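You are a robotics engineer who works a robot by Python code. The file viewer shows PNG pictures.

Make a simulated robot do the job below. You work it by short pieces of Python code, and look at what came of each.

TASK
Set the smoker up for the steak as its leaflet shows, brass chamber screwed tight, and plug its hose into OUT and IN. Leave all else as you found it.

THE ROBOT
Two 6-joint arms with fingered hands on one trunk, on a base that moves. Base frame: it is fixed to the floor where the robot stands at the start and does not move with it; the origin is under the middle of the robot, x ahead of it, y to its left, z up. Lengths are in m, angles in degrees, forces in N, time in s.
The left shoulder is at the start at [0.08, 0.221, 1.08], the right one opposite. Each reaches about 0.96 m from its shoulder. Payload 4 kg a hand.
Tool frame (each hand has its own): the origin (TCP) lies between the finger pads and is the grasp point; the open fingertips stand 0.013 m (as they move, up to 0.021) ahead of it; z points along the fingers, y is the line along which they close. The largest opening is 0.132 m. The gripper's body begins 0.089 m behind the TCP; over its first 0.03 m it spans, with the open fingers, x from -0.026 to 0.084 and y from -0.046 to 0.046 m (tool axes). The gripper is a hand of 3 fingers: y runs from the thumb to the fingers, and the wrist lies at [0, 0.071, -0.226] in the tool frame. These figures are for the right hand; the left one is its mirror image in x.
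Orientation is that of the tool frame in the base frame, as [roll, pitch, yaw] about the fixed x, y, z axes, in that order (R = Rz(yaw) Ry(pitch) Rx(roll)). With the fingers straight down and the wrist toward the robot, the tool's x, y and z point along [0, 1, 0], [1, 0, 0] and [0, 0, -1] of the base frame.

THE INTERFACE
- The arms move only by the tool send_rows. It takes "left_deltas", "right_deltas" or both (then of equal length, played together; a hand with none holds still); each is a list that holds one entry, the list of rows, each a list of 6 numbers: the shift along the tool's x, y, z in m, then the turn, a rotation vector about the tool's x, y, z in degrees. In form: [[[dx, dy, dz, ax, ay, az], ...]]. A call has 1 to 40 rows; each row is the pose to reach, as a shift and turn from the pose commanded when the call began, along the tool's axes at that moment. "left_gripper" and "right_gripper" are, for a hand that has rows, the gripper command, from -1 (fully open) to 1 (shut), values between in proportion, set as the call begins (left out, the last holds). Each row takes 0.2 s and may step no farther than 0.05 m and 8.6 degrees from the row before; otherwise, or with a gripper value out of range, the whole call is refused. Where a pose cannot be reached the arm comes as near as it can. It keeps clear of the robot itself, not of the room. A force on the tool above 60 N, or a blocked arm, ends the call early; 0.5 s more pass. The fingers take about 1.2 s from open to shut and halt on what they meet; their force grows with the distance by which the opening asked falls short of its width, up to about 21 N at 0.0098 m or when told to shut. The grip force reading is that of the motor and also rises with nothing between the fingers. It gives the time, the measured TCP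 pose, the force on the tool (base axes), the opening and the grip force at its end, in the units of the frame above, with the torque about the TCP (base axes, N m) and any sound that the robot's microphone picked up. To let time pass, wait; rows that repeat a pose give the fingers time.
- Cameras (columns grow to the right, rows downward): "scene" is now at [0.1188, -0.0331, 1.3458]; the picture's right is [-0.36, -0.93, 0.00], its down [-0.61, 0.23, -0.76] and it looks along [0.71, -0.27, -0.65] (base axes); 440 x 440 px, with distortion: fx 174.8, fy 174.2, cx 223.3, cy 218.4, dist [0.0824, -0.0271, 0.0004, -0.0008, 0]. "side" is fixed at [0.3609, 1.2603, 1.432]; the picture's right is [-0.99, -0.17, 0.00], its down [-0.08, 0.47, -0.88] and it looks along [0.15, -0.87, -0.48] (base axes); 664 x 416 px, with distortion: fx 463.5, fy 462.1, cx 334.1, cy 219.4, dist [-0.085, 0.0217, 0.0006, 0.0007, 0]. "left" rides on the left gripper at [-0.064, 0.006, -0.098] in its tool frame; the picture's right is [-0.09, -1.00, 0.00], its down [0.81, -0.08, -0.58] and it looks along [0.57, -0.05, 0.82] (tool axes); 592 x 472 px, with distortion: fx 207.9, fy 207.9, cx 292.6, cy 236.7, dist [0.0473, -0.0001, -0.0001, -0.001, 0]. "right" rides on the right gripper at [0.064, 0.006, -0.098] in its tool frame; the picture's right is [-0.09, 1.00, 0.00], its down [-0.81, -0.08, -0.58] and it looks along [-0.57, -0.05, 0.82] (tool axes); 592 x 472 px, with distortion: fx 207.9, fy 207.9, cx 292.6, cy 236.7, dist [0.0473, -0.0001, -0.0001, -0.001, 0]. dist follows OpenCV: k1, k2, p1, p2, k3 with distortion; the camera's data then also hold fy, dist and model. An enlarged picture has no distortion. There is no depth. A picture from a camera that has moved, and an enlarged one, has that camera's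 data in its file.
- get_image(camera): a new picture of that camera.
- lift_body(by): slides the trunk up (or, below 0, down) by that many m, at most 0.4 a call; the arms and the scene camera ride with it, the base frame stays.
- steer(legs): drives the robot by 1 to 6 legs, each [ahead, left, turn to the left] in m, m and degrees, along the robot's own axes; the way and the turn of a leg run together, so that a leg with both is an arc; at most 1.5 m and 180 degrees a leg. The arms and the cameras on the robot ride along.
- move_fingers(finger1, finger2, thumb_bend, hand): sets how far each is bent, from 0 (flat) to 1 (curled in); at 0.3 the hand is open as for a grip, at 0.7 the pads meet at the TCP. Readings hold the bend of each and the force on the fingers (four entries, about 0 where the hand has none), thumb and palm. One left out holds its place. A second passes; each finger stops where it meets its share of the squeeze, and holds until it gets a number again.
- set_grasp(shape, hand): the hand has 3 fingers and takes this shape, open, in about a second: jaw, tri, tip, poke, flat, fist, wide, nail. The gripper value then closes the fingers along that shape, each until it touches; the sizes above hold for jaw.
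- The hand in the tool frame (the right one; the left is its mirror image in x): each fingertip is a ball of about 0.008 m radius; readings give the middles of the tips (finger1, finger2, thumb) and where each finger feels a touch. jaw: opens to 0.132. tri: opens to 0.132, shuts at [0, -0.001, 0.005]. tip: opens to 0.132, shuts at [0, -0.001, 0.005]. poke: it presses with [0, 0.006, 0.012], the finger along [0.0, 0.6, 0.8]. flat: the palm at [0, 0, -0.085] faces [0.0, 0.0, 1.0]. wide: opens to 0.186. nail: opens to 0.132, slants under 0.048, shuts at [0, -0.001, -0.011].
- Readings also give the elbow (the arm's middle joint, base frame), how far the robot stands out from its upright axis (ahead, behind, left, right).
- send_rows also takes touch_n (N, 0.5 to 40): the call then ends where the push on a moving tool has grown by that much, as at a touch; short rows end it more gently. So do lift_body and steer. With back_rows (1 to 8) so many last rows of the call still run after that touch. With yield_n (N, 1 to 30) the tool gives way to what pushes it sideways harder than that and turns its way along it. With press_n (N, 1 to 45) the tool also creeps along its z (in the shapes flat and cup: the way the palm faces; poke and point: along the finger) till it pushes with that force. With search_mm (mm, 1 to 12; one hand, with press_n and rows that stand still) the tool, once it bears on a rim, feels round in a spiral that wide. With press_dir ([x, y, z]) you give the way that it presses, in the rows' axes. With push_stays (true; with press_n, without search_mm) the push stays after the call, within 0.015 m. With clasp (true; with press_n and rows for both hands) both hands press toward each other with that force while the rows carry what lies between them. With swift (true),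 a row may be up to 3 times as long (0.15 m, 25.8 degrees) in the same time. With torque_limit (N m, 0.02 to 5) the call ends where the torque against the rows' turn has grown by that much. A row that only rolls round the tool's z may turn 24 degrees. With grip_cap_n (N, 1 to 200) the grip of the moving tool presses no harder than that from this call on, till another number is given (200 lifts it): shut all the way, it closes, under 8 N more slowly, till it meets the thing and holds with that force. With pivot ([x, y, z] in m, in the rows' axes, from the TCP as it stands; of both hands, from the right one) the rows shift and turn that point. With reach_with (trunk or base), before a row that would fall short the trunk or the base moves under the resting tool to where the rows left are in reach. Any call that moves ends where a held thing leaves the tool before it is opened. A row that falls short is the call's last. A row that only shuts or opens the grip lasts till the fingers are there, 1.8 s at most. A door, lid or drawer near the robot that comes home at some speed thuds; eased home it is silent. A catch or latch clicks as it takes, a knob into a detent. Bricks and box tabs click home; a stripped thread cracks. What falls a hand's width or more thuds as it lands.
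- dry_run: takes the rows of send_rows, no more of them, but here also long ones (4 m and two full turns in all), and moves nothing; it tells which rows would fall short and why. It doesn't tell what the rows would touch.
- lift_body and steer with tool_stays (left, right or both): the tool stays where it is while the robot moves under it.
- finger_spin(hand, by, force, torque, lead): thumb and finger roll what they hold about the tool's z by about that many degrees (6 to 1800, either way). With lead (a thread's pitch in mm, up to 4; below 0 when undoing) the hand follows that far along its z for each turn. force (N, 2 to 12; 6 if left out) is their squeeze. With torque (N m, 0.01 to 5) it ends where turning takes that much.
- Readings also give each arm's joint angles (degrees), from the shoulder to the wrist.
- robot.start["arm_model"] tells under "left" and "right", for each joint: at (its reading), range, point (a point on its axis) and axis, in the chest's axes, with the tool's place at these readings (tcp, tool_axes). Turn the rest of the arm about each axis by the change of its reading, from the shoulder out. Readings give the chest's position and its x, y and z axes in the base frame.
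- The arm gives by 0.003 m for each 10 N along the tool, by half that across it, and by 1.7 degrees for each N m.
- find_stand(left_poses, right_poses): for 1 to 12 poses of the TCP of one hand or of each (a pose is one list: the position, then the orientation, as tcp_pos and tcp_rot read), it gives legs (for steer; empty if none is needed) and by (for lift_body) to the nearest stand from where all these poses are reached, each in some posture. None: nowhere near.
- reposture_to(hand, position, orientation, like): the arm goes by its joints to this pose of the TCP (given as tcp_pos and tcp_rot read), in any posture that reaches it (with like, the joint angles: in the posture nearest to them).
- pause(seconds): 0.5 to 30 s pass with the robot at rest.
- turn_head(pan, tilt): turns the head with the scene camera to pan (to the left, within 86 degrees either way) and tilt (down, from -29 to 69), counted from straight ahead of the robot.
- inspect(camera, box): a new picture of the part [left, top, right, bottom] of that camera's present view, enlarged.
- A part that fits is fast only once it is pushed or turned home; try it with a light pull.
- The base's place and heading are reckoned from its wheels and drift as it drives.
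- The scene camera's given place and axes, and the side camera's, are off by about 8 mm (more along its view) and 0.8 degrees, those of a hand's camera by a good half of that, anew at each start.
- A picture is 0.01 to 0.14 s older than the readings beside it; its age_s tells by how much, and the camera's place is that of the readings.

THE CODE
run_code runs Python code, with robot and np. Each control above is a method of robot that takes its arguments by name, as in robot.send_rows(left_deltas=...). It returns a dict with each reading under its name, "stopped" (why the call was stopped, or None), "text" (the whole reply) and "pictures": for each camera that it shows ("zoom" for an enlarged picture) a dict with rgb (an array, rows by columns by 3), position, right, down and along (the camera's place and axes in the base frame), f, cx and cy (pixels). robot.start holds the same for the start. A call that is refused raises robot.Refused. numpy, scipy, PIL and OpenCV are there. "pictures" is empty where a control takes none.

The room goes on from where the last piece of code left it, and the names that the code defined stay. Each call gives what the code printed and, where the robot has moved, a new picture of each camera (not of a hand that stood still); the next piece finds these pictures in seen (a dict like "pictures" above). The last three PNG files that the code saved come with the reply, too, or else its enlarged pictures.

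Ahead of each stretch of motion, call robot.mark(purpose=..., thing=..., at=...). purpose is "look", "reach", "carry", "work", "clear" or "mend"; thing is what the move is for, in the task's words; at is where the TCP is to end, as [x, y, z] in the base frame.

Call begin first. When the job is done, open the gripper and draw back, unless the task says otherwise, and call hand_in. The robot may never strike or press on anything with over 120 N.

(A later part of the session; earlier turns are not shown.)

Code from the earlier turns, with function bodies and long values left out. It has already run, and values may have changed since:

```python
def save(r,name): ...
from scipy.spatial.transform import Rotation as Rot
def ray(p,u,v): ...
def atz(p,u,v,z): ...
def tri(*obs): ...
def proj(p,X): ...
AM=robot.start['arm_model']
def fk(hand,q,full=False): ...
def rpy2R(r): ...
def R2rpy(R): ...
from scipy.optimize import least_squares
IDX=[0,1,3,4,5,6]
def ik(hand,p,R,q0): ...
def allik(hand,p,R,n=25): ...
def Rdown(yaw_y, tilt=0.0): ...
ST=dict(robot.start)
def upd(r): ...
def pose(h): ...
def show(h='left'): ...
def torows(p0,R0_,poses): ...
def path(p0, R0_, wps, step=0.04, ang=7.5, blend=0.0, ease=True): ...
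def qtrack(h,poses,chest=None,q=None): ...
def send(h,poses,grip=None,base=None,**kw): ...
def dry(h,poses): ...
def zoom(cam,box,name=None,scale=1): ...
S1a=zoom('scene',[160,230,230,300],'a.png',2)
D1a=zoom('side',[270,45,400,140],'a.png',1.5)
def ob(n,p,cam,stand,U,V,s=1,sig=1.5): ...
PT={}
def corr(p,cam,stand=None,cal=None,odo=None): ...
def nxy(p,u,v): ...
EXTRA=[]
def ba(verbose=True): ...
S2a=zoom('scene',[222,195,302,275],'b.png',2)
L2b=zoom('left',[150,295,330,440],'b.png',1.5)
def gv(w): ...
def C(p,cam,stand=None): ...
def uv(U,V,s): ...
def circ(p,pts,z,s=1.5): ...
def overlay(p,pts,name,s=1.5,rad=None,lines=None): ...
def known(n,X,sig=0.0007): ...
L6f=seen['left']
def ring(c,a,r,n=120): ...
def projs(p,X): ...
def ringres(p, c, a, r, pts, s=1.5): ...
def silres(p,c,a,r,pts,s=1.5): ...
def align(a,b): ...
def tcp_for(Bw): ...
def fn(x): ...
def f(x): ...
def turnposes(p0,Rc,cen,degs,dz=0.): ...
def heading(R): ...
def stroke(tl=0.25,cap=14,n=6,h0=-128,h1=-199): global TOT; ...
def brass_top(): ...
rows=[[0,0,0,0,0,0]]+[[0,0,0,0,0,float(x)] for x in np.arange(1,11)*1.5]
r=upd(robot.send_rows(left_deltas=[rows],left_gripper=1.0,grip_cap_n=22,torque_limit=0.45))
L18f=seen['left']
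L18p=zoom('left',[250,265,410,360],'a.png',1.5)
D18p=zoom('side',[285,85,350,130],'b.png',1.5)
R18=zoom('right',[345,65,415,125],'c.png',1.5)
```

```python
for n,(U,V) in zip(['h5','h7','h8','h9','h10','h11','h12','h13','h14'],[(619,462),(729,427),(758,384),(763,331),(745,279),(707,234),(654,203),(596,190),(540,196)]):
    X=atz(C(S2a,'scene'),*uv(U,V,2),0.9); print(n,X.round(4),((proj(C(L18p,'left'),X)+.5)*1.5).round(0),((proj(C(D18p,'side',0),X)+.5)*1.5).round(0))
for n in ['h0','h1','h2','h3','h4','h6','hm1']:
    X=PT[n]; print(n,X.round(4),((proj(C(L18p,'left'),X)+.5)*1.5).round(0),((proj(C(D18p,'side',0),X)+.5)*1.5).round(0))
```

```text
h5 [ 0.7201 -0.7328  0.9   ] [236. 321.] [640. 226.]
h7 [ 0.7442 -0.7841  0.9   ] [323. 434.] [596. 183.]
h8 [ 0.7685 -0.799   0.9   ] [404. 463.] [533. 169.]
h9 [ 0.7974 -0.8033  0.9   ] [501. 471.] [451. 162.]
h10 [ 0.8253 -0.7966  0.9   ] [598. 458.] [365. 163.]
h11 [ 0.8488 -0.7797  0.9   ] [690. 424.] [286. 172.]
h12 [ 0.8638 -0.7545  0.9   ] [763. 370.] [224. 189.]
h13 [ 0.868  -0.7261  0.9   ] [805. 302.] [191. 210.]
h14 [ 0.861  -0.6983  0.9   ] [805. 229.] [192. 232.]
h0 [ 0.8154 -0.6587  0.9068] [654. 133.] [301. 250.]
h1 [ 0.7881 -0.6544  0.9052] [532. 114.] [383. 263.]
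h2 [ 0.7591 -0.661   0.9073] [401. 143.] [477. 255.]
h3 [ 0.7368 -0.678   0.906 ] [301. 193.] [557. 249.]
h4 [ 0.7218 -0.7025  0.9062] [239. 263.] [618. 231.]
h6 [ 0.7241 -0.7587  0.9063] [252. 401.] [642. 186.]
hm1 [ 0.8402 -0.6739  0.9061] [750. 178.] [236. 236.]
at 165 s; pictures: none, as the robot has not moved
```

```python
for n,(U,V) in zip(['h5','h7','h8','h11','h12','h13','h14'],[(619,462),(729,427),(758,384),(707,234),(654,203),(596,190),(540,196)]): ob(n,S2a,'scene',2,U,V,2)
for n,(U,V) in {'h4':(253,253),'h5':(238,325),'h6':(265,390),'h7':(325,438),'h8':(407,468),'h11':(692,429),'h12':(765,376),'h1':(542,106)}.items(): ob(n,L18p,'left',2,U,V,1.5)
for n,(U,V) in {'h11':(281,172),'h12':(220,189),'h13':(186,210),'h14':(186,233)}.items(): ob(n,D18p,'side',0,U,V,1.5)
for n,(U,V) in {'h2':(601,43),'h3':(481,152),'h4':(399,293),'h5':(365,441),'h6':(380,574)}.items(): ob(n,R18,'right',2,U,V,1.5)
HN=['h0','h1','h2','h3','h4','h5','h6','h7','h8','h11','h12','h13','h14','hm1']
EXTRA.append(lambda cal,odo,pt:(lambda zz:(zz-zz.mean())/0.0003)(np.array([pt[n][2] for n in HN])))
ob('standBR',L18p,'left',2,80,568,1.5); ob('standBR',D18p,'side',0,945,229,1.5)
ob('standBL',D18p,'side',0,820,590,1.5); ob('boardFL',L18f,'left',2,237,89,1,.7); ob('boardBL',L18f,'left',2,486,63,1,.7)
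ob('blkL',L18p,'left',2,95,226,1.5,3); ob('blkL',D18p,'side',0,729,272,1.5,3); ob('blkL',R18,'right',2,214,296,1.5,3)
ob('blkR',L18p,'left',2,123,390,1.5,3); ob('blkR',D18p,'side',0,753,219,1.5,3); ob('blkR',R18,'right',2,203,624,1.5,3)
ob('boardFR',L18p,'left',2,160,434,1.5,2); ob('boardFR',D18p,'side',0,781,270,1.5,2)
ob('wedgeBL',D18p,'side',0,882,507,1.5,2); ob('wedgeBL',D1a,'side',0,567,503,1.5,2); ob('wedgeBL',L6f,'left',2,188,154,1,1)
ba(False)
for n in ['neck','knob','boardFL','boardFR','boardBL','blkL','blkR','standBL','standBR','wedgeBL','leafTL','leafBL','leafBR','out','tipA','tipB']: print(n,PT[n].round(4))
H=np.array([PT[n] for n in HN]); A_=np.c_[2*H[:,:2],np.ones(len(H))]; so=np.linalg.lstsq(A_,(H[:,:2]**2).sum(1),rcond=None)[0]; PC=np.r_[so[:2],H[:,2].mean()]; print('plate',PC.round(4),np.sqrt(so[2]+so[:2]@so[:2]))
qS=C(S2a,'scene'); qL=C(L18p,'left'); qD=C(D18p,'side',0)
def f(x):
    c=[PC[0],PC[1],x[0]]
    return np.r_[ringres(qL,c,[0,0,1],x[1],[(161,330),(200,432),(300,497),(420,527),(520,532),(640,515),(760,460)]),ringres(qD,c,[0,0,1],x[1],[(120,200),(160,163),(240,137),(699,200),(200,272),(300,293)]),
      ringres(qS,c,[0,0,1],x[1],[(411,300),(582,151),(813,340),(640,503)],2),
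      ringres(qL,c,[0,0,1],x[2],[(192,330),(230,425),(320,484),(440,512),(620,503),(740,450)]),ringres(qD,c,[0,0,1],x[2],[(144,207),(180,172),(260,148),(210,257),(300,276)])]
s=least_squares(f,[0.908,0.093,0.085],x_scale=.001); print(s.x.round(4),s.fun.round(1))
RIM=s.x
# dome
qa=C(L2b,'left',2)
print('dome bottom',circ(qa,[(545,61),(450,72),(380,108),(650,72),(725,108),(762,170)],0.8405))
print('dome inner',circ(qa,[(545,66),(352,178),(758,192),(690,268),(420,255)],0.8405))
print('knob',circ(qa,[(452,650),(546,655),(498,672),(498,638)],0.985))
```

```text
neck [ 0.7272 -0.5319  0.9947]
knob [ 0.8443 -0.1382  0.9852]
boardFL [ 0.6743 -0.4711  0.8553]
boardFR [ 0.6899 -0.8475  0.8588]
boardBL [ 0.8916 -0.4615  0.8554]
blkL [ 0.6845 -0.7002  0.896 ]
blkR [ 0.687  -0.7673  0.8966]
standBL [ 0.6295 -0.5435  0.8446]
standBR [ 0.6485 -0.9631  0.8458]
wedgeBL [ 0.6234 -0.6277  0.845 ]
leafTL [ 0.5891 -0.5454  1.1061]
leafBL [ 0.4395 -0.5533  0.8447]
leafBR [ 0.4566 -0.968   0.8509]
out [ 0.682  -0.5339  0.922 ]
tipA [ 0.4944 -0.1369  0.8493]
tipB [ 0.5257 -0.4364  0.8496]
plate [ 0.7941 -0.7298  0.9009] 0.07382025831902297
[0.9049 0.0959 0.087 ] [-5.7  1.1  1.   0.9  2.1  3.2 -1.8 -1.9  4.   7.1 -2.6  6.1  9.2 -1.5
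 -1.5 -0.6 -0.  -3.6  0.7  0.9  0.5  3.2 -1.  -1.4  1.2  2.8  1.6  3.4]
dome bottom (array([ 0.8422, -0.1355]), np.float64(0.0825), 0.00126)
dome inner (array([ 0.845 , -0.1382]), np.float64(0.0812), 0.00083)
knob (array([ 0.8487, -0.138 ]), np.float64(0.0152), 0.00109)
at 165 s; pictures: none, as the robot has not moved
```

```python
def armpts(h,q,chest,Cx=np.eye(3)):
    m=AM[h]; R=np.eye(3); t=np.zeros(3); pts=[]; axs=[]
    for i in range(7):
        a=np.array(m['axis'][i]); p=np.array(m['point'][i]); pts.append(chest+Cx@(R@p+t)); axs.append(Cx@R@a)
        if np.linalg.norm(a)<.5: continue
        Ri=Rot.from_rotvec(a/np.linalg.norm(a)*np.radians(q[i]-m['at'][i])).as_matrix(); t=t+R@(p-Ri@p); R=R@Ri
    return np.array(pts),np.array(axs)
pts,axs=armpts('left',ST['left_joint angles'],np.array(ST['chest position']),np.array(ST['chest axes']).T)
pp,RR=pose('left'); W=pts[5]
print('wrist',W.round(4),(pp+RR@[0,0.071,-0.226]).round(4),'elbow',pts[3].round(4),ST['left_elbow'])
Da=zoom('side',[290,0,440,110]); Sa=zoom('scene',[150,180,270,310])
fa=(W-pts[4])/np.linalg.norm(W-pts[4])
lines=[ring(W+axs[5]*k,axs[5],0.045) for k in (-0.05,0.05)]+[ring(W+axs[6]*k,axs[6],0.045) for k in (0.06,0.11,0.15)]+[ring(W-fa*k,fa,rr_) for k,rr_ in ((0.07,0.05),(0.15,0.035),(0.25,0.05))]+[ring(pts[3]+axs[3]*k,axs[3],0.055) for k in (-0.06,0.06)]
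box=[pp+RR@np.array(v) for v in [(-0.084,-0.02,-0.089),(-0.084,0.03,-0.089),(-0.084,0.03,-0.119),(-0.084,-0.02,-0.119),(-0.084,-0.02,-0.089)]]
overlay(C(Da,'side',0),[W],'a.png',1.5,lines=lines+[box]); overlay(C(Sa,'scene'),[W],'b.png',2,lines=lines+[box])
Db=zoom('side',[300,10,375,90]); overlay(C(Db,'side',0),[W],'c.png',1.5,lines=lines+[box])
```

```text
wrist [ 0.6579 -0.5268  1.2323] [ 0.6588 -0.5265  1.2324] elbow [ 0.3947 -0.345   1.105 ] [0.3895, -0.3451, 1.1068]
at 165 s; pictures: a.png, b.png, c.png
```

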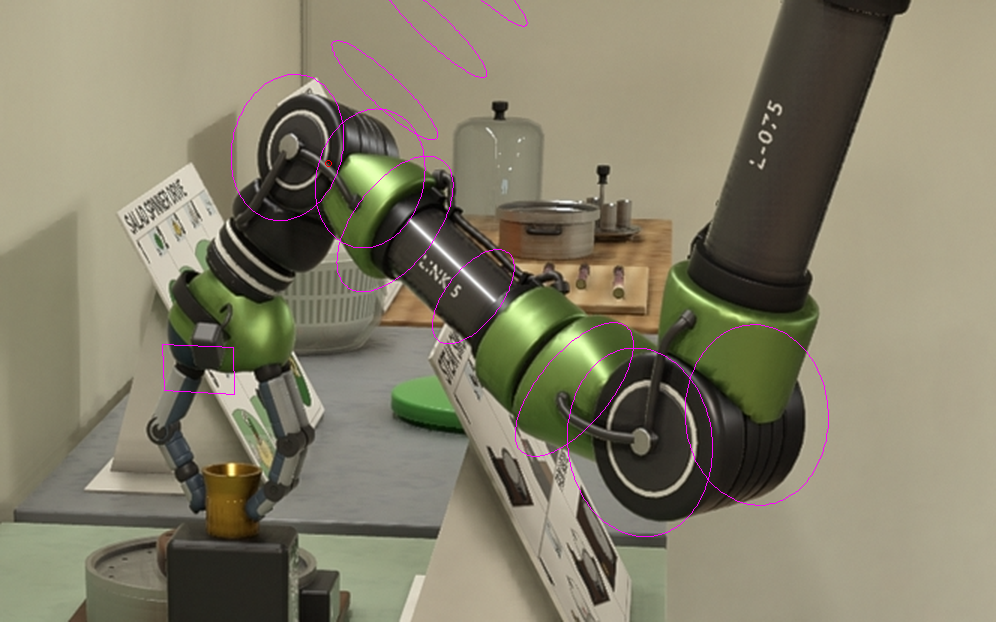

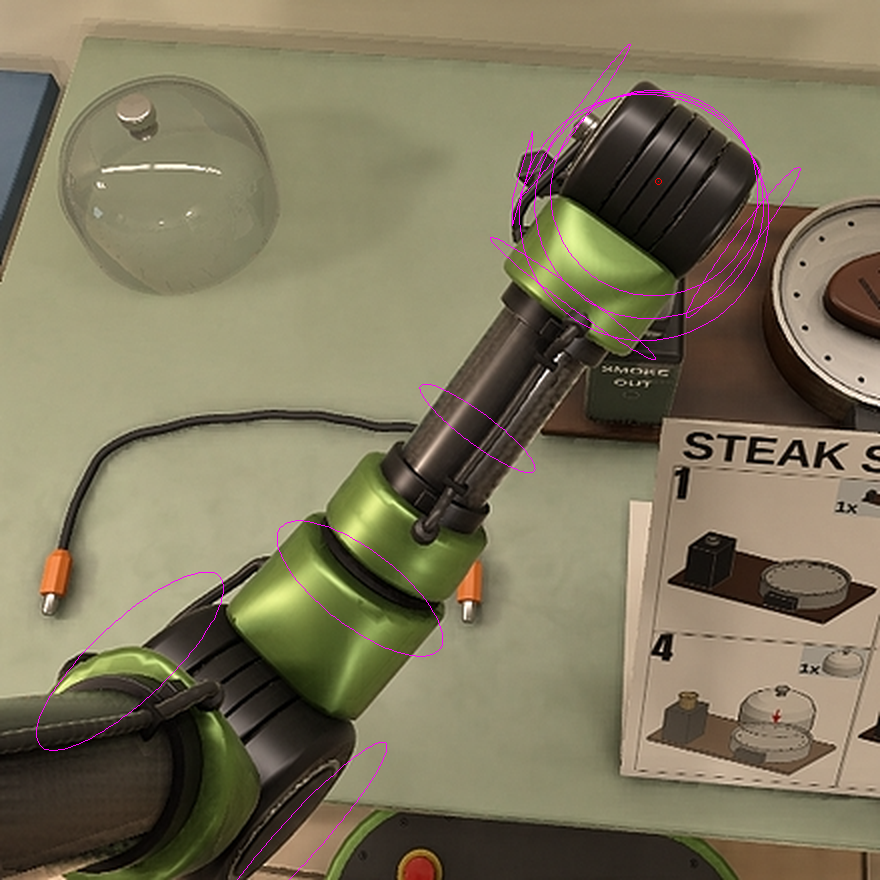

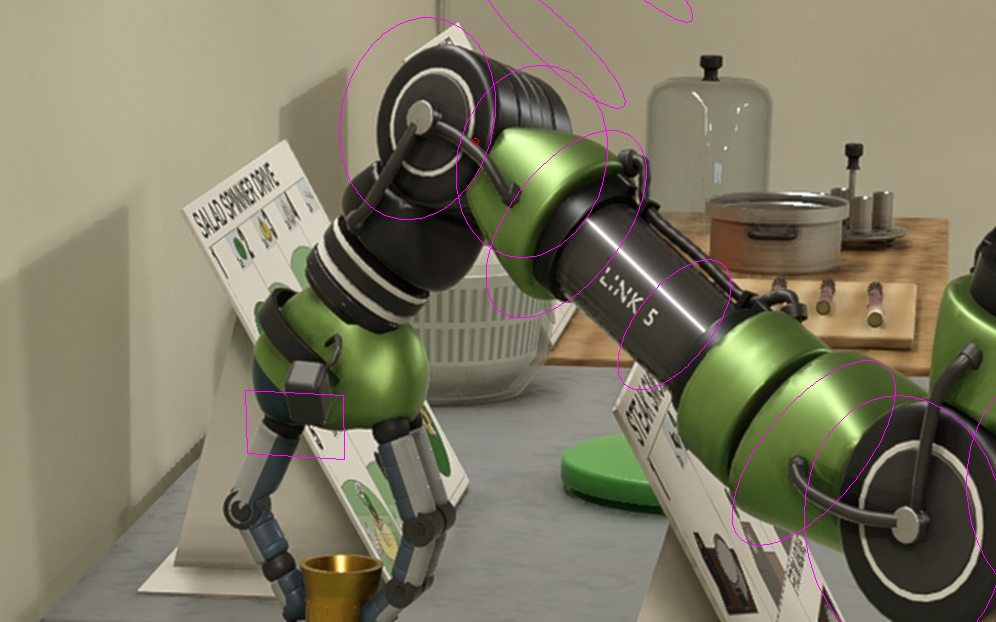

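```python
yawB=np.arctan2(PT['boardFR'][0]-PT['boardFL'][0],-(PT['boardFR'][1]-PT['boardFL'][1])); print(np.degrees(yawB),np.degrees(np.arctan2(*(PT['boardBL']-PT['boardFL'])[[1,0]])))
yawB=np.radians(2.5); eu=np.array([np.cos(yawB),np.sin(yawB),0]); ev=np.array([-np.sin(yawB),np.cos(yawB),0]); ez=np.array([0,0,1.]); RBd=np.c_[eu,ev,ez]
def onplane(p,u,v,P0,n):
    o,d=ray(p,u,v); return o+d*((P0-o)@n)/(d@n)
face=(PT['blkL']+PT['blkR'])/2-eu*0.001
print('IN by right cam',onplane(C(R18,'right'),*uv(185,461,1.5),face,eu).round(4),'block mid',face.round(4), 'plate line',(PC-eu*((PC-face)@eu)).round(4))
print('OUT',onplane(C(S2a,'scene'),*uv(186,470,2),PT['neck']-eu*0.045,eu).round(4),onplane(C(S1a,'scene',1),*uv(273,508,2),PT['neck']-eu*0.045,eu).round(4))
P_IN=np.array([0.685,-0.7343,0.876]); P_OUT=np.array([0.682,-0.534,0.922])
def sdbox(X,c,R,h):
    d=np.abs((X-c)@R)-h; return np.linalg.norm(np.maximum(d,0),axis=1)+np.minimum(d.max(1),0)
def sdcyl(X,c,r,z0,z1):
    d=np.c_[np.linalg.norm(X[:,:2]-np.array(c)[:2],axis=1)-r,np.abs(X[:,2]-(z0+z1)/2)-(z1-z0)/2]; return np.linalg.norm(np.maximum(d,0),axis=1)+np.minimum(d.max(1),0)
lu=PT['leafTL']-PT['leafBL']; lu-=ev*(lu@ev); Ll=np.linalg.norm(lu); lu/=Ll; ln=np.cross(ev,lu); lc=PT['leafBL']+lu*Ll/2-ev*0.21
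def sdgus(X,v):
    o=PT['wedgeBL']+ev*v; d=(X-o)@RBd; top=np.array([-0.075,0.19]); n=np.array([top[1],-top[0]])/np.linalg.norm(top)
    a=np.maximum(d[:,[0,2]]@n,d[:,2]-0.19); a=np.maximum(a,(X-lc)@(-ln*np.sign(ln@eu))); b=np.abs(d[:,1])-0.003
    return np.hypot(np.maximum(a,0),np.maximum(b,0))+np.minimum(np.maximum(a,b),0)
def sddome(X,c,z0):
    r=np.linalg.norm(X[:,:2]-np.array(c)[:2],axis=1); h=X[:,2]-z0
    prof=np.array([[0.084,0],[0.084,0.065],[0.078,0.087],[0.062,0.104],[0.035,0.115],[0.016,0.118],[0.016,0.146],[0,0.146]]); Q=np.c_[r,h]; dm=np.full(len(X),9.)
    for a,b in zip(prof[:-1],prof[1:]):
        t=np.clip((Q-a)@(b-a)/((b-a)@(b-a)),0,1); dm=np.minimum(dm,np.linalg.norm(Q-a-np.outer(t,b-a),axis=1))
    ins=(h>0)&(h<0.146)&(r<np.interp(h,prof[:-1,1]+np.arange(7)*1e-6,prof[:-1,0])); return np.where(ins,-dm,dm)
DOME=[PC,0.901]
def env(X):
    return {'leaf':sdbox(X,lc,np.c_[ln,ev,lu],np.array([0.003,0.21,Ll/2])),'gus':np.minimum(sdgus(X,0),sdgus(X,-0.252)),
     'dome':sddome(X,*DOME),'plate':sdcyl(X,PC,0.095,0.85,0.908),'block':sdbox(X,P_IN+eu*0.015,RBd,np.array([0.015,0.035,0.021])),
     'smoker':sdbox(X,np.r_[PT['neck'][:2],0.919],RBd,np.array([0.045,0.032,0.063])),'brass':sdcyl(X,PT['neck'],0.022,0.98,1.028),'table':X[:,2]-0.845}
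def spheres(q,p,R,chest,Cx,op=0.02,h='left'):
    pts,axs=armpts(h,q,chest,Cx); W=p+R@[0,0.071,-0.226]; E=pts[3]; fa=(pts[5]-pts[4]); fa/=np.linalg.norm(fa); S=[]; sx=-1 if h=='left' else 1
    for k in (-0.018,0.018): S.append(('wrist',W+axs[5]*k,0.044))
    for k,r_ in ((0.06,0.046),(0.11,0.036),(0.15,0.035),(0.19,0.04),(0.23,0.045),(0.28,0.053)): S.append(('fore',W-fa*k,r_))
    for k in (-0.02,0.02): S.append(('elbow',E+axs[3]*k,0.06))
    j=R@np.array([0,-0.643,0.766])
    for k,r_ in ((0.045,0.038),(0.085,0.033)): S.append(('j7',W+j*k,r_))
    for v,r_ in (((0,-0.015,-0.125),0.036),((0,0.018,-0.115),0.034),((sx*0.072,0.006,-0.108),0.018),((sx*0.05,0.0,-0.13),0.014)): S.append(('cam' if v[0] else 'palm',p+R@np.array(v),r_))
    e=op/2
    for x_,sg in ((-0.0125,1),(0.0125,1),(0,-1)):
        for y_,z_,r_ in ((e+0.008,0.005,0.009),(e+0.02,-0.01,0.011),(e*.7+0.036,-0.035,0.014),(e*.3+0.036,-0.065,0.014)): S.append(('tip' if z_>0 else 'finger',p+R@np.array([x_,sg*y_,z_]),r_))
    return S
def clear(q,p,R,chest,Cx=np.eye(3),op=0.02,skip=('tip',),h='left',k=1):
    S=[s for s in spheres(q,p,R,chest,Cx,op,h) if s[0] not in skip]; X=np.array([s[1] for s in S]); rr_=np.array([s[2] for s in S]); out=[]
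    for n,d in env(X).items():
        d=d-rr_; i=d.argmin(); out.append((round(float(d[i]),3),n,S[i][0]))
    return sorted(out)[:k]
def Rplug(roll,tilt):
    # tool x along the plug (+u), roll: hand leans to +v, tilt: hand leans toward the port
    R=RBd@Rdown(-90); return Rot.from_rotvec(-eu*np.radians(roll)).as_matrix()@R@Rot.from_rotvec([0,-np.radians(tilt),0]).as_matrix()
print((Rplug(30,10)@[0,0,-1]).round(2))
qs=np.array([-40,20,0,70,-35,-100,-70.])
for name,P,chs in (('OUT',P_OUT,[(0.237,-0.51,1.47)]),('IN',P_IN,[(0.237,-0.51,1.47),(0.237,-0.60,1.47),(0.237,-0.60,1.53),(0.30,-0.6,1.55)])):
  for ch in chs:
    ch=np.array(ch)
    for roll in (0,15,30,45):
      for tilt in (0,8):
        R=Rplug(roll,tilt); res=[]
        for du in (-0.045,-0.022):
            p=P+eu*du; q,e=ik('left',p-ch,R,qs); res.append((q[IDX].round(0).astype(int).tolist() if du<-0.03 else '',round(float(e),3),clear(q,p,R,ch)))
        if res[0][1]<0.005: print(name,ch,roll,tilt,res)
```

```text
2.385165543121728 2.5109624736589558
IN by right cam [ 0.6847 -0.7339  0.8779] block mid [ 0.6847 -0.7338  0.8963] plate line [ 0.6848 -0.7346  0.9009]
OUT [ 0.6823 -0.5345  0.9216] [ 0.6822 -0.5334  0.9215]
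[0.15 0.5  0.85]
OUT [ 0.237 -0.51   1.47 ] 30 0 [([-31, 0, 106, -9, -111, -59], 0.0, [(0.019, 'smoker', 'finger')]), ('', 0.0, [(-0.004, 'smoker', 'finger')])]
OUT [ 0.237 -0.51   1.47 ] 45 0 [([-23, -5, 108, 5, -100, -63], 0.0, [(0.019, 'smoker', 'finger')]), ('', 0.0, [(-0.004, 'smoker', 'finger')])]
OUT [ 0.237 -0.51   1.47 ] 45 8 [([-22, -1, 103, 7, -106, -70], 0.0, [(0.013, 'smoker', 'finger')]), ('', 0.0, [(-0.009, 'smoker', 'finger')])]
IN [ 0.237 -0.51   1.47 ] 0 0 [([-58, 46, 27, -20, -108, -30], 0.0, [(-0.027, 'leaf', 'fore')]), ('', 0.014, [(-0.005, 'leaf', 'fore')])]
IN [ 0.237 -0.51   1.47 ] 15 0 [([-55, 30, 57, -14, -108, -35], 0.0, [(-0.033, 'leaf', 'fore')]), ('', 0.0, [(-0.021, 'leaf', 'fore')])]
IN [ 0.237 -0.51   1.47 ] 15 8 [([-52, 34, 50, -10, -108, -40], 0.0, [(-0.017, 'leaf', 'fore')]), ('', 0.0, [(-0.008, 'leaf', 'fore')])]
IN [ 0.237 -0.51   1.47 ] 30 0 [([-51, 21, 71, -6, -100, -37], 0.0, [(-0.042, 'leaf', 'fore')]), ('', 0.0, [(-0.036, 'leaf', 'fore')])]
IN [ 0.237 -0.51   1.47 ] 30 8 [([-48, 24, 66, -2, -102, -44], 0.0, [(-0.034, 'leaf', 'fore')]), ('', 0.0, [(-0.032, 'leaf', 'fore')])]
IN [ 0.237 -0.51   1.47 ] 45 0 [([-47, 13, 78, 3, -88, -41], 0.0, [(-0.035, 'leaf', 'fore')]), ('', 0.0, [(-0.037, 'leaf', 'fore')])]
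IN [ 0.237 -0.51   1.47 ] 45 8 [([-44, 17, 73, 8, -91, -49], 0.0, [(-0.03, 'leaf', 'fore')]), ('', 0.0, [(-0.013, 'leaf', 'fore')])]
IN [ 0.237 -0.6    1.47 ] 15 0 [([-48, 17, 77, -17, -114, -43], 0.0, [(-0.042, 'leaf', 'fore')]), ('', 0.0, [(-0.033, 'leaf', 'fore')])]
IN [ 0.237 -0.6    1.47 ] 30 0 [([-43, 10, 87, -7, -103, -45], 0.0, [(-0.045, 'leaf', 'fore')]), ('', 0.0, [(-0.032, 'leaf', 'fore')])]
IN [ 0.237 -0.6    1.47 ] 30 8 [([-41, 13, 81, -3, -106, -52], 0.0, [(-0.039, 'leaf', 'fore')]), ('', 0.0, [(-0.03, 'leaf', 'fore')])]
IN [ 0.237 -0.6    1.47 ] 45 0 [([-38, 3, 91, 4, -91, -50], 0.0, [(-0.039, 'leaf', 'fore')]), ('', 0.0, [(-0.035, 'leaf', 'fore')])]
IN [ 0.237 -0.6    1.47 ] 45 8 [([-35, 7, 86, 8, -95, -57], 0.0, [(-0.036, 'leaf', 'fore')]), ('', 0.0, [(-0.029, 'leaf', 'fore')])]
IN [ 0.237 -0.6    1.53 ] 0 0 [([-53, 29, 47, -23, -109, -36], 0.0, [(-0.032, 'leaf', 'fore')]), ('', 0.0, [(-0.014, 'leaf', 'fore')])]
IN [ 0.237 -0.6    1.53 ] 0 8 [([-50, 35, 37, -19, -108, -40], 0.0, [(-0.007, 'leaf', 'fore')]), ('', 0.0, [(-0.003, 'block', 'finger')])]
IN [ 0.237 -0.6    1.53 ] 15 0 [([-48, 18, 65, -16, -103, -40], 0.0, [(-0.032, 'leaf', 'fore')]), ('', 0.0, [(-0.017, 'leaf', 'fore')])]
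IN [ 0.237 -0.6    1.53 ] 15 8 [([-46, 22, 59, -12, -104, -46], 0.0, [(-0.016, 'leaf', 'fore')]), ('', 0.0, [(-0.005, 'leaf', 'fore')])]
IN [ 0.237 -0.6    1.53 ] 30 0 [([-43, 10, 75, -7, -93, -44], 0.0, [(-0.041, 'leaf', 'fore')]), ('', 0.0, [(-0.025, 'leaf', 'fore')])]
IN [ 0.237 -0.6    1.53 ] 30 8 [([-41, 14, 70, -3, -96, -51], 0.0, [(-0.027, 'leaf', 'fore')]), ('', 0.0, [(-0.017, 'leaf', 'fore')])]
IN [ 0.237 -0.6    1.53 ] 45 0 [([-38, 5, 79, 4, -81, -50], 0.0, [(-0.045, 'leaf', 'fore')]), ('', 0.0, [(-0.026, 'leaf', 'fore')])]
IN [ 0.237 -0.6    1.53 ] 45 8 [([-35, 9, 74, 8, -85, -59], 0.0, [(-0.032, 'leaf', 'fore')]), ('', 0.0, [(-0.029, 'leaf', 'fore')])]
IN [ 0.3  -0.6   1.55] 0 0 [([-58, 23, 54, -20, -111, -31], 0.0, [(-0.03, 'leaf', 'fore')]), ('', 0.0, [(-0.011, 'leaf', 'fore')])]
IN [ 0.3  -0.6   1.55] 0 8 [([-55, 26, 47, -16, -111, -36], 0.0, [(-0.006, 'leaf', 'fore')]), ('', 0.0, [(-0.003, 'block', 'finger')])]
IN [ 0.3  -0.6   1.55] 15 0 [([-55, 12, 71, -14, -104, -34], 0.0, [(-0.029, 'leaf', 'fore')]), ('', 0.0, [(-0.015, 'leaf', 'fore')])]
IN [ 0.3  -0.6   1.55] 15 8 [([-51, 15, 66, -10, -105, -41], 0.0, [(-0.013, 'leaf', 'fore')]), ('', 0.0, [(-0.005, 'leaf', 'fore')])]
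IN [ 0.3  -0.6   1.55] 30 0 [([-50, 4, 80, -6, -92, -38], 0.0, [(-0.037, 'leaf', 'fore')]), ('', 0.0, [(-0.024, 'leaf', 'fore')])]
IN [ 0.3  -0.6   1.55] 30 8 [([-46, 7, 76, -2, -95, -46], 0.0, [(-0.024, 'leaf', 'fore')]), ('', 0.0, [(-0.017, 'leaf', 'fore')])]
IN [ 0.3  -0.6   1.55] 45 0 [([-44, -2, 83, 4, -78, -44], 0.0, [(-0.042, 'leaf', 'fore')]), ('', 0.0, [(-0.03, 'leaf', 'fore')])]
IN [ 0.3  -0.6   1.55] 45 8 [([-41, 2, 79, 8, -82, -53], 0.0, [(-0.037, 'leaf', 'fore')]), ('', 0.0, [(-0.023, 'leaf', 'fore')])]
at 165 s; pictures: none, as the robot has not moved
```

```python
import itertools,time
t0=time.time(); out=[]
for cx,cy,cz in itertools.product((0.237,0.29,0.33),(-0.46,-0.51,-0.56,-0.62),(1.52,1.58)):
    ch=np.array([cx,cy,cz])
    for roll,tilt in itertools.product((0,10,20,30),(0,6,12)):
        R=Rplug(roll,tilt); res=[]; q=qs; ok=True
        for du in (-0.047,-0.024):
            p=P_IN+eu*du; q,e=ik('left',p-ch,R,q)
            if e>0.004: ok=False; break
            res+=[c for c in clear(q,p,R,ch,k=4) if c[1] not in ('block','table')][:1]
        if ok: out.append((min(res)[0],tuple(ch),roll,tilt,res,q[IDX].round(0).astype(int).tolist()))
out.sort(key=lambda o:-o[0])
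for o in out[:22]: print(o[0],np.array(o[1]),*o[2:])
print(time.time()-t0)
```

```text
0.002 [ 0.237 -0.56   1.58 ] 30 12 [(0.003, 'leaf', 'fore'), (0.002, 'dome', 'palm')] [-42, 31, 35, -1, -80, -53]
0.002 [ 0.29 -0.51  1.58] 30 12 [(0.009, 'leaf', 'fore'), (0.002, 'dome', 'palm')] [-50, 30, 36, 1, -80, -45]
0.002 [ 0.33 -0.46  1.58] 30 12 [(0.017, 'leaf', 'fore'), (0.002, 'dome', 'palm')] [-56, 37, 23, 3, -74, -39]
0.002 [ 0.33 -0.51  1.58] 30 12 [(0.007, 'leaf', 'fore'), (0.002, 'dome', 'palm')] [-53, 23, 47, 2, -85, -42]
-0.002 [ 0.237 -0.51   1.52 ] 20 12 [(0.005, 'leaf', 'fore'), (-0.002, 'dome', 'palm')] [-48, 43, 25, -6, -90, -45]
-0.002 [ 0.237 -0.62   1.58 ] 20 12 [(0.001, 'leaf', 'fore'), (-0.002, 'dome', 'palm')] [-40, 27, 43, -9, -90, -52]
-0.002 [ 0.29 -0.46  1.52] 20 12 [(0.015, 'leaf', 'fore'), (-0.002, 'dome', 'palm')] [-55, 49, 12, -3, -84, -38]
-0.002 [ 0.29 -0.46  1.58] 30 6 [(-0.002, 'leaf', 'fore'), (0.013, 'dome', 'palm')] [-55, 43, 12, -2, -66, -35]
-0.002 [ 0.29 -0.51  1.58] 20 6 [(-0.002, 'leaf', 'fore'), (0.01, 'dome', 'palm')] [-54, 35, 29, -7, -83, -34]
-0.002 [ 0.29 -0.56  1.58] 20 12 [(0.009, 'leaf', 'fore'), (-0.002, 'dome', 'palm')] [-49, 28, 41, -5, -91, -44]
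-0.002 [ 0.29 -0.56  1.58] 30 12 [(-0.002, 'leaf', 'fore'), (0.002, 'dome', 'palm')] [-46, 21, 51, 0, -86, -49]
-0.002 [ 0.33 -0.46  1.52] 20 12 [(0.007, 'leaf', 'fore'), (-0.002, 'dome', 'palm')] [-58, 36, 37, -2, -96, -35]
-0.002 [ 0.33 -0.51  1.58] 20 6 [(-0.002, 'leaf', 'fore'), (0.01, 'dome', 'palm')] [-58, 28, 42, -6, -89, -32]
-0.002 [ 0.33 -0.51  1.58] 20 12 [(0.017, 'leaf', 'fore'), (-0.002, 'dome', 'palm')] [-56, 32, 33, -3, -88, -37]
-0.002 [ 0.33 -0.56  1.58] 20 12 [(0.007, 'leaf', 'fore'), (-0.002, 'dome', 'palm')] [-52, 21, 51, -4, -95, -41]
-0.003 [ 0.237 -0.56   1.52 ] 10 12 [(0.001, 'leaf', 'fore'), (-0.003, 'dome', 'palm')] [-47, 40, 29, -12, -99, -44]
-0.003 [ 0.237 -0.62   1.58 ] 10 12 [(0.008, 'leaf', 'fore'), (-0.003, 'dome', 'palm')] [-43, 37, 24, -14, -90, -46]
-0.003 [ 0.29 -0.51  1.52] 10 12 [(0.011, 'leaf', 'fore'), (-0.003, 'dome', 'palm')] [-54, 43, 24, -8, -98, -37]
-0.003 [ 0.29 -0.62  1.58] 10 12 [(0.004, 'leaf', 'fore'), (-0.003, 'dome', 'palm')] [-47, 24, 46, -12, -100, -45]
-0.003 [ 0.29 -0.62  1.58] 20 12 [(-0.003, 'leaf', 'fore'), (-0.002, 'dome', 'palm')] [-44, 18, 57, -7, -96, -49]
-0.003 [ 0.33 -0.46  1.58] 30 6 [(-0.003, 'leaf', 'fore'), (0.013, 'dome', 'palm')] [-58, 31, 36, -1, -78, -32]
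-0.003 [ 0.33 -0.51  1.52] 0 6 [(-0.003, 'leaf', 'fore'), (0.009, 'dome', 'palm')] [-62, 49, 12, -12, -99, -26]
19.470657348632812
at 165 s; pictures: none, as the robot has not moved
```

```python
robot.mark(purpose='clear',thing='brass chamber',at=[0.7275,-0.533,1.11])
p0,Rc=pose('left')
r=send('left',[(p0,Rc)]*2,grip=gv(0.06),grip_cap_n=200)
if ST['left_opening']>0.052:
    r=upd(robot.lift_body(by=0.105)); show(); print(ST['chest position'],ST['trunk travel left (down, up)'])
L19f=seen['left']
L19=zoom('left',[200,130,390,330],'a.png',1.5); D19=zoom('side',[295,70,335,105],'b.png',1.5)
```

```text
t 165.9 stop None | left p [0.7274, -0.5332, 1.0062] r [179.6, 0.3, -97.3] F [-0.1, 0.4, -0.5] T [-0.04, 0.0, -0.01] open 0.06 grip 0.0 q [-34.1, 8.9, 0.0, 109.3, -17.4, -82.2, -156.1]
t 167.9 stop None | left p [0.7284, -0.5355, 1.1105] r [179.5, 0.3, -97.3] F [-0.4, 0.3, -0.4] T [-0.01, -0.03, -0.01] open 0.06 grip 0.1 q [-34.2, 8.9, 0.0, 109.3, -17.4, -82.2, -156.1]
[0.2361, -0.5113, 1.5749] [-0.828, 0.012]
at 168 s; pictures: scene, right, left, side, a.png, b.png
```

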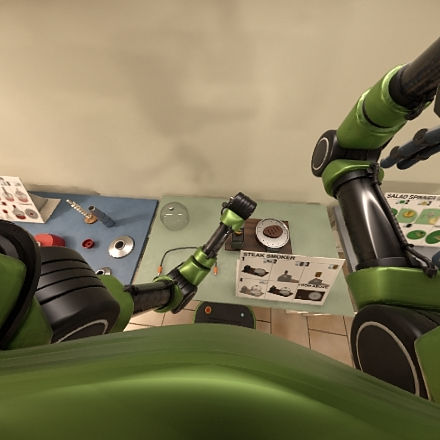

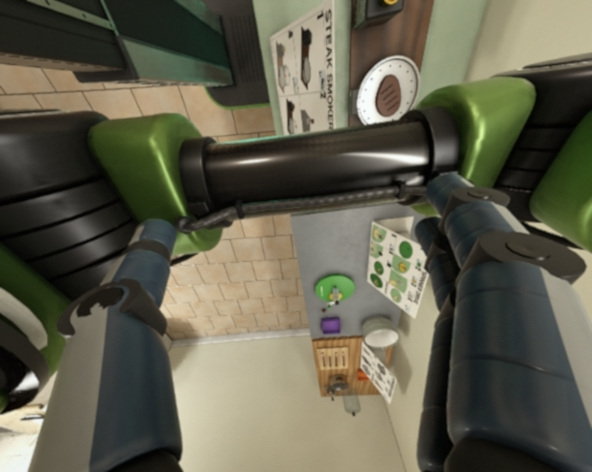

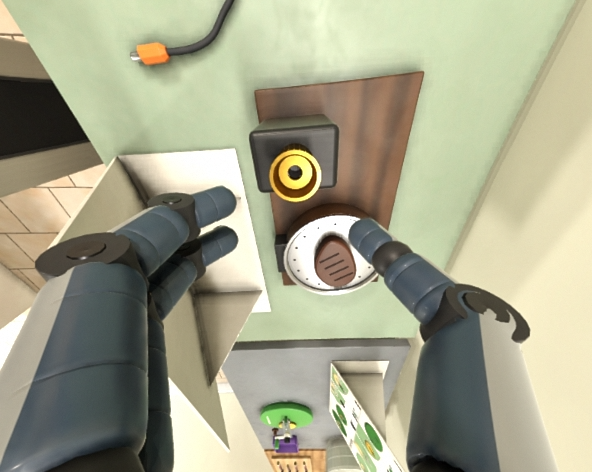

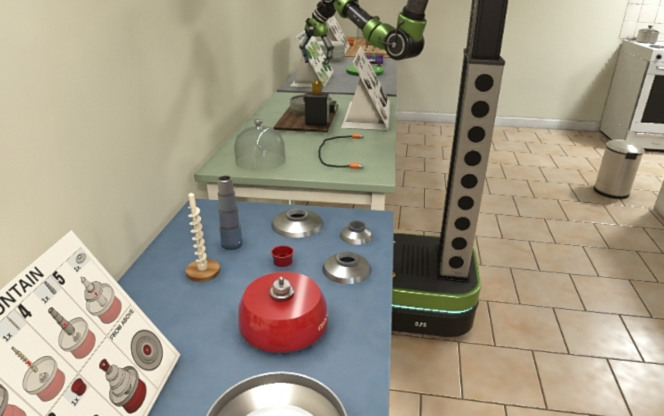

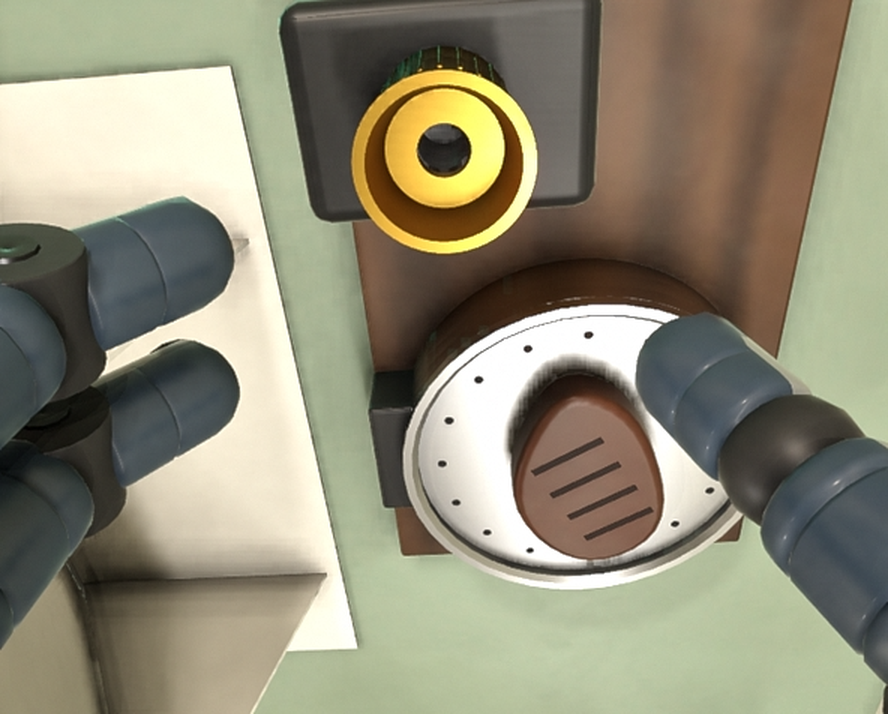

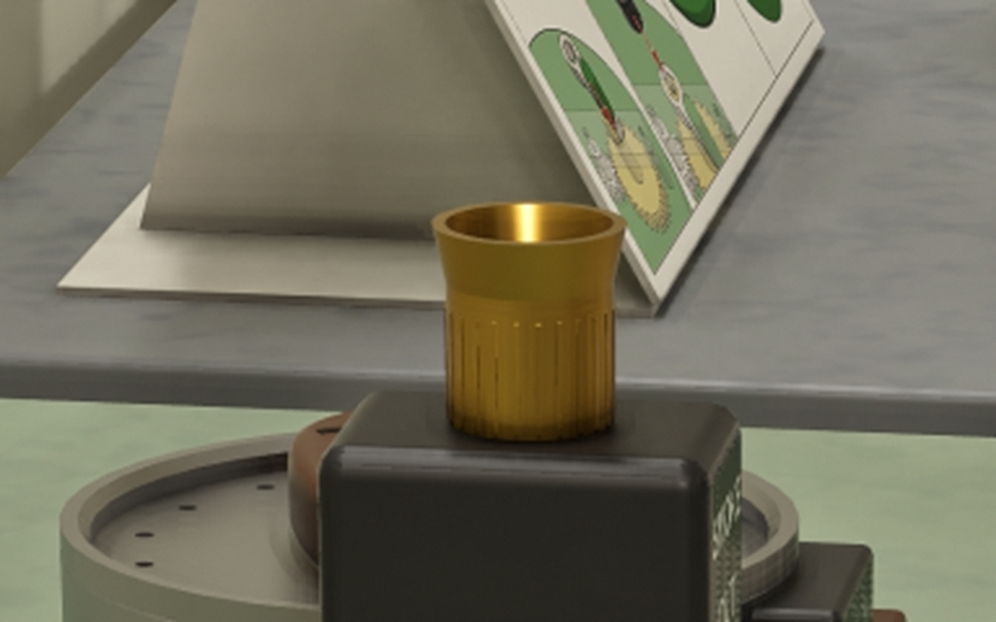

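```python
L19p=zoom('left',[275,200,390,300],'a.png',1.5)
L19q=zoom('left',[120,25,200,85],'b.png',1.5)
D19d=zoom('side',[225,112,295,175],'c.png',1.5)
```

```text
at 168 s; pictures: a.png, b.png, c.png
```

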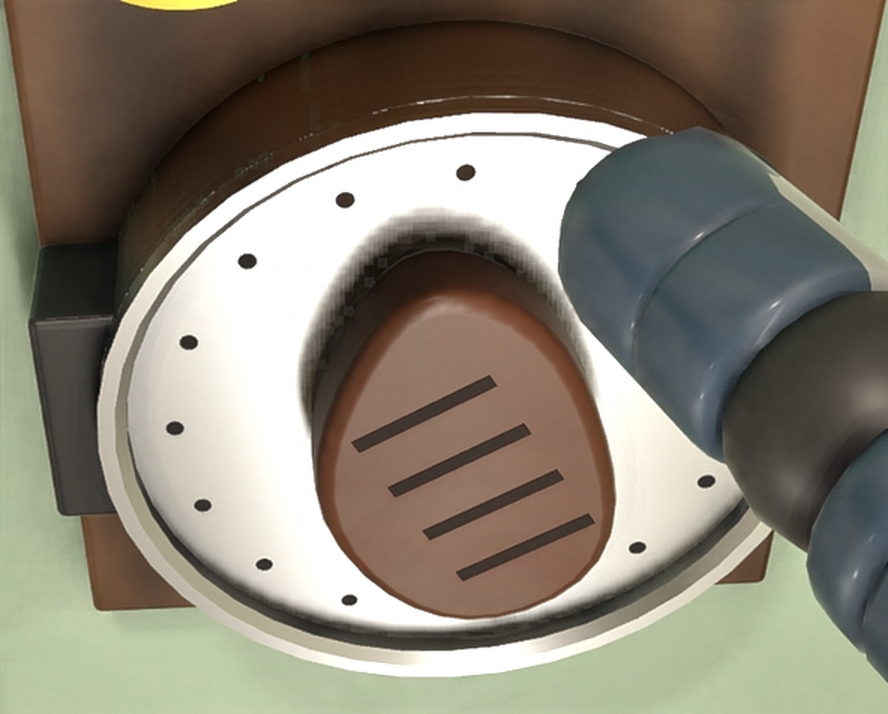

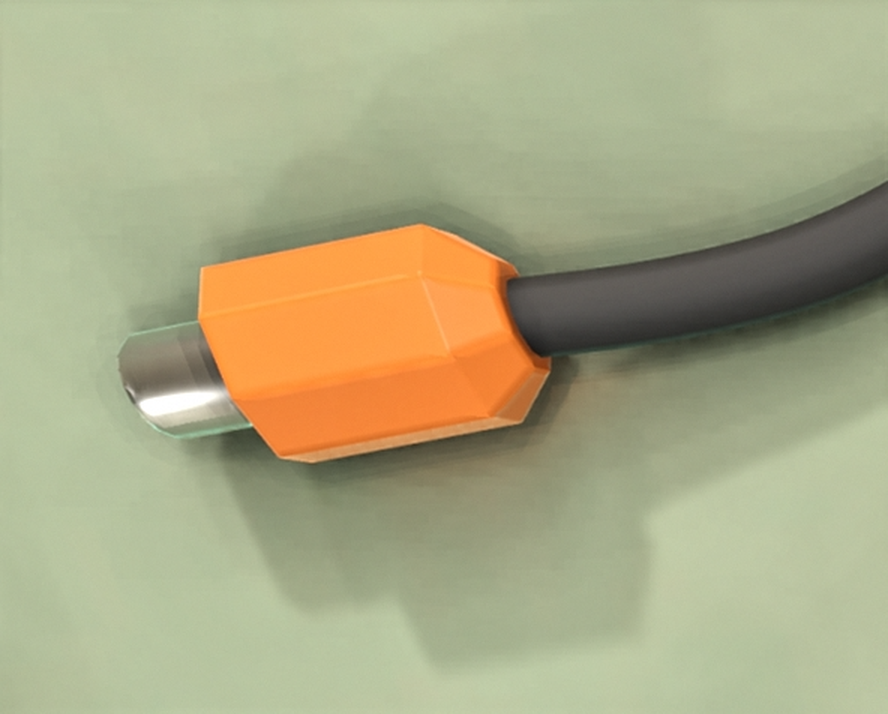

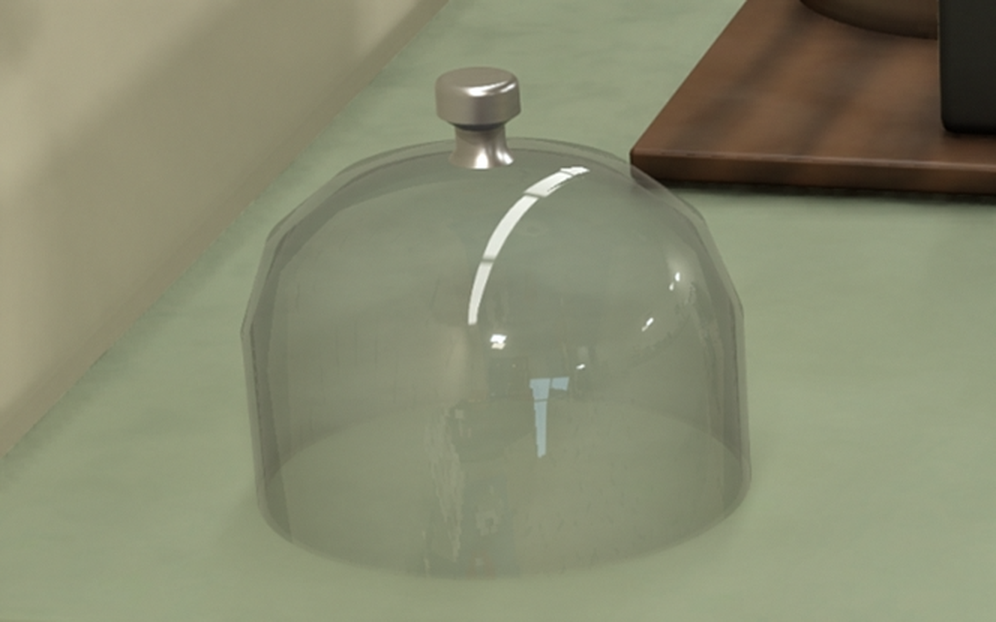

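```python
for n,(U,V) in {'h1':(465,172),'h2':(345,200),'h3':(247,261),'h4':(189,342),'h5':(175,428),'h6':(203,505),'h7':(264,564),'h8':(349,600),'h11':(638,548),'h12':(706,481)}.items(): ob(n,L19p,'left',2,U,V,1.5)
ob('boardFR',L19p,'left',2,94,610,1.5,2); ob('blkL',L19p,'left',2,31,321,1.5,3); ob('blkR',L19p,'left',2,59,513,1.5,3)
ob('standBL',L19,'left',2,231,67,1.5); ob('standBR',L19,'left',2,357,648,1.5); ob('wedgeBL',L19,'left',2,249,241,1.5,2); ob('knob',D19d,'side',0,477,78,1.5,2)
ba(False)
H=np.array([PT[n] for n in HN]); A_=np.c_[2*H[:,:2],np.ones(len(H))]; so=np.linalg.lstsq(A_,(H[:,:2]**2).sum(1),rcond=None)[0]; PC=np.r_[so[:2],H[:,2].mean()]; print('plate',PC.round(4))
for n in ['neck','knob','blkL','blkR','standBL','standBR','wedgeBL','leafTL']: print(n,PT[n].round(4))
qL=C(L19p,'left'); print('far gusset',atz(C(L19,'left'),*uv(326,574,1.5),0.845))
def f(x): return ringres(qL,[PC[0],PC[1],x[0]],[0,0,1],x[1],[(490,112),(350,132),(220,196),(130,300),(97,430),(140,560),(260,645),(430,677),(600,648),(720,583)])
s=least_squares(f,[0.908,0.093],x_scale=.001); print('outer top',s.x.round(4),s.fun.round(1))
def f(x): return ringres(qL,[PC[0],PC[1],x[0]],[0,0,1],x[1],[(490,133),(350,152),(230,212),(145,312),(430,651),(280,620),(600,622),(170,540)])
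s=least_squares(f,[0.908,0.087],x_scale=.001); print('inner',s.x.round(4),s.fun.round(1))
qD=C(D19d,'side',0); K=PT['knob']; dist=(K-qD['position'])@qD['along']; sc=dist/qD['f']/1.5; print('mm/px',sc*1000,'knob w',85*sc,'head h',30*sc/0.92)
def f(x): return np.r_[ringres(qD,[K[0],K[1],0.8405],[0,0,1],x[0],[(257,500),(751,480),(500,577),(330,555),(680,548)]),silres(qD,K,[0,0,1],x[0],[(242,335),(743,315)])]
s=least_squares(f,[0.083],x_scale=.001); print('dome r',s.x,s.fun.round(1))
q=C(L19q,'left')
for n,(U,V) in {'top facet front a':(200,320),'front b':(231,400),'rear a':(420,274),'rear b':(452,357)}.items(): print(n,atz(q,*uv(U,V,1.5),0.857).round(4))
print('taper end',atz(q,*uv(497,280,1.5),0.8538).round(4),atz(q,*uv(517,338,1.5),0.8538).round(4))
```

```text
plate [ 0.7941 -0.7303  0.9002]
neck [ 0.7273 -0.5322  0.9943]
knob [ 0.8442 -0.1385  0.9848]
blkL [ 0.6843 -0.7008  0.8954]
blkR [ 0.6868 -0.7679  0.896 ]
standBL [ 0.6294 -0.5443  0.8441]
standBR [ 0.6481 -0.9625  0.8456]
wedgeBL [ 0.6232 -0.6287  0.8445]
leafTL [ 0.5891 -0.5457  1.1058]
far gusset [ 0.63446177 -0.88036419  0.845     ]
outer top [0.9076 0.0945] [-1.   1.4  2.1 -1.3 -2.8  1.5 -0.2 -0.7  0.4  1. ]
inner [0.9034 0.0875] [-2.8  0.4  2.3  1.4  0.2 -1.9  3.2 -2.7]
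mm/px 0.3330708683549829 knob w 0.028311023810173547 head h 0.01086100657679292
dome r [0.08477889] [ 0.9  0.4 -1.4 -3.   2.2 -0.2 -0.1]
top facet front a [ 0.5379 -0.4321  0.857 ]
front b [ 0.5385 -0.439   0.857 ]
rear a [ 0.5638 -0.4292  0.857 ]
rear b [ 0.5647 -0.4362  0.857 ]
taper end [ 0.5706 -0.4296  0.8538] [ 0.571  -0.4345  0.8538]
at 168 s; pictures: none, as the robot has not moved
```

```python
robot.mark(purpose='reach',thing='glass dome',at=[0.8442,-0.1385,0.982])
p0,Rc=pose('left'); Rk=Rdown(-135)
ps=path(p0,Rc,[([0.832,-0.18,1.055],Rdown(-137)),([0.8442,-0.1385,1.018],Rk)],step=0.042,blend=0.8)
print(len(ps),qtrack('left',ps)[::2])
rr=dry('left',ps+[(np.array([0.8442,-0.1385,0.982]),Rk)])
if 'every row' in rr['text']:
    r=send('left',ps,grip=gv(0.052)); print(ST['left_fingertips'])
    L20=zoom('left',[210,130,380,290],'a.png',1.5); D20=zoom('side',[235,100,280,140],'b.png',1.5)
```

```text
12 [([-32, 8, 109, -18, -82, -156], np.float64(0.0)), ([-23, 6, 110, -19, -81, -154], np.float64(0.0)), ([-13, 6, 108, -19, -79, -152], np.float64(0.0)), ([-4, 8, 103, -20, -77, -150], np.float64(0.0)), ([4, 12, 97, -22, -75, -147], np.float64(0.0)), ([11, 16, 86, -23, -68, -144], np.float64(0.0))]
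every row is in reach
left fingertips at the last pose, as now bent (base frame): [[0.807, -0.156, 0.978], [0.824, -0.173, 0.978], [0.87, -0.11, 0.979]]
t 171.6 stop None | left p [0.8398, -0.1348, 1.0172] r [-180.0, 0.1, -45.1] F [0.2, 0.0, -0.7] T [-0.03, 0.0, 0.0] open 0.0523 grip 0.1 q [12.9, 16.0, 0.0, 83.8, -22.1, -66.0, -144.7]
[[-0.0121, 0.0347, 0.0046], [0.012, 0.0344, 0.005], [-0.0002, -0.0348, 0.0041]]
at 172 s; pictures: scene, left, side, a.png, b.png
```

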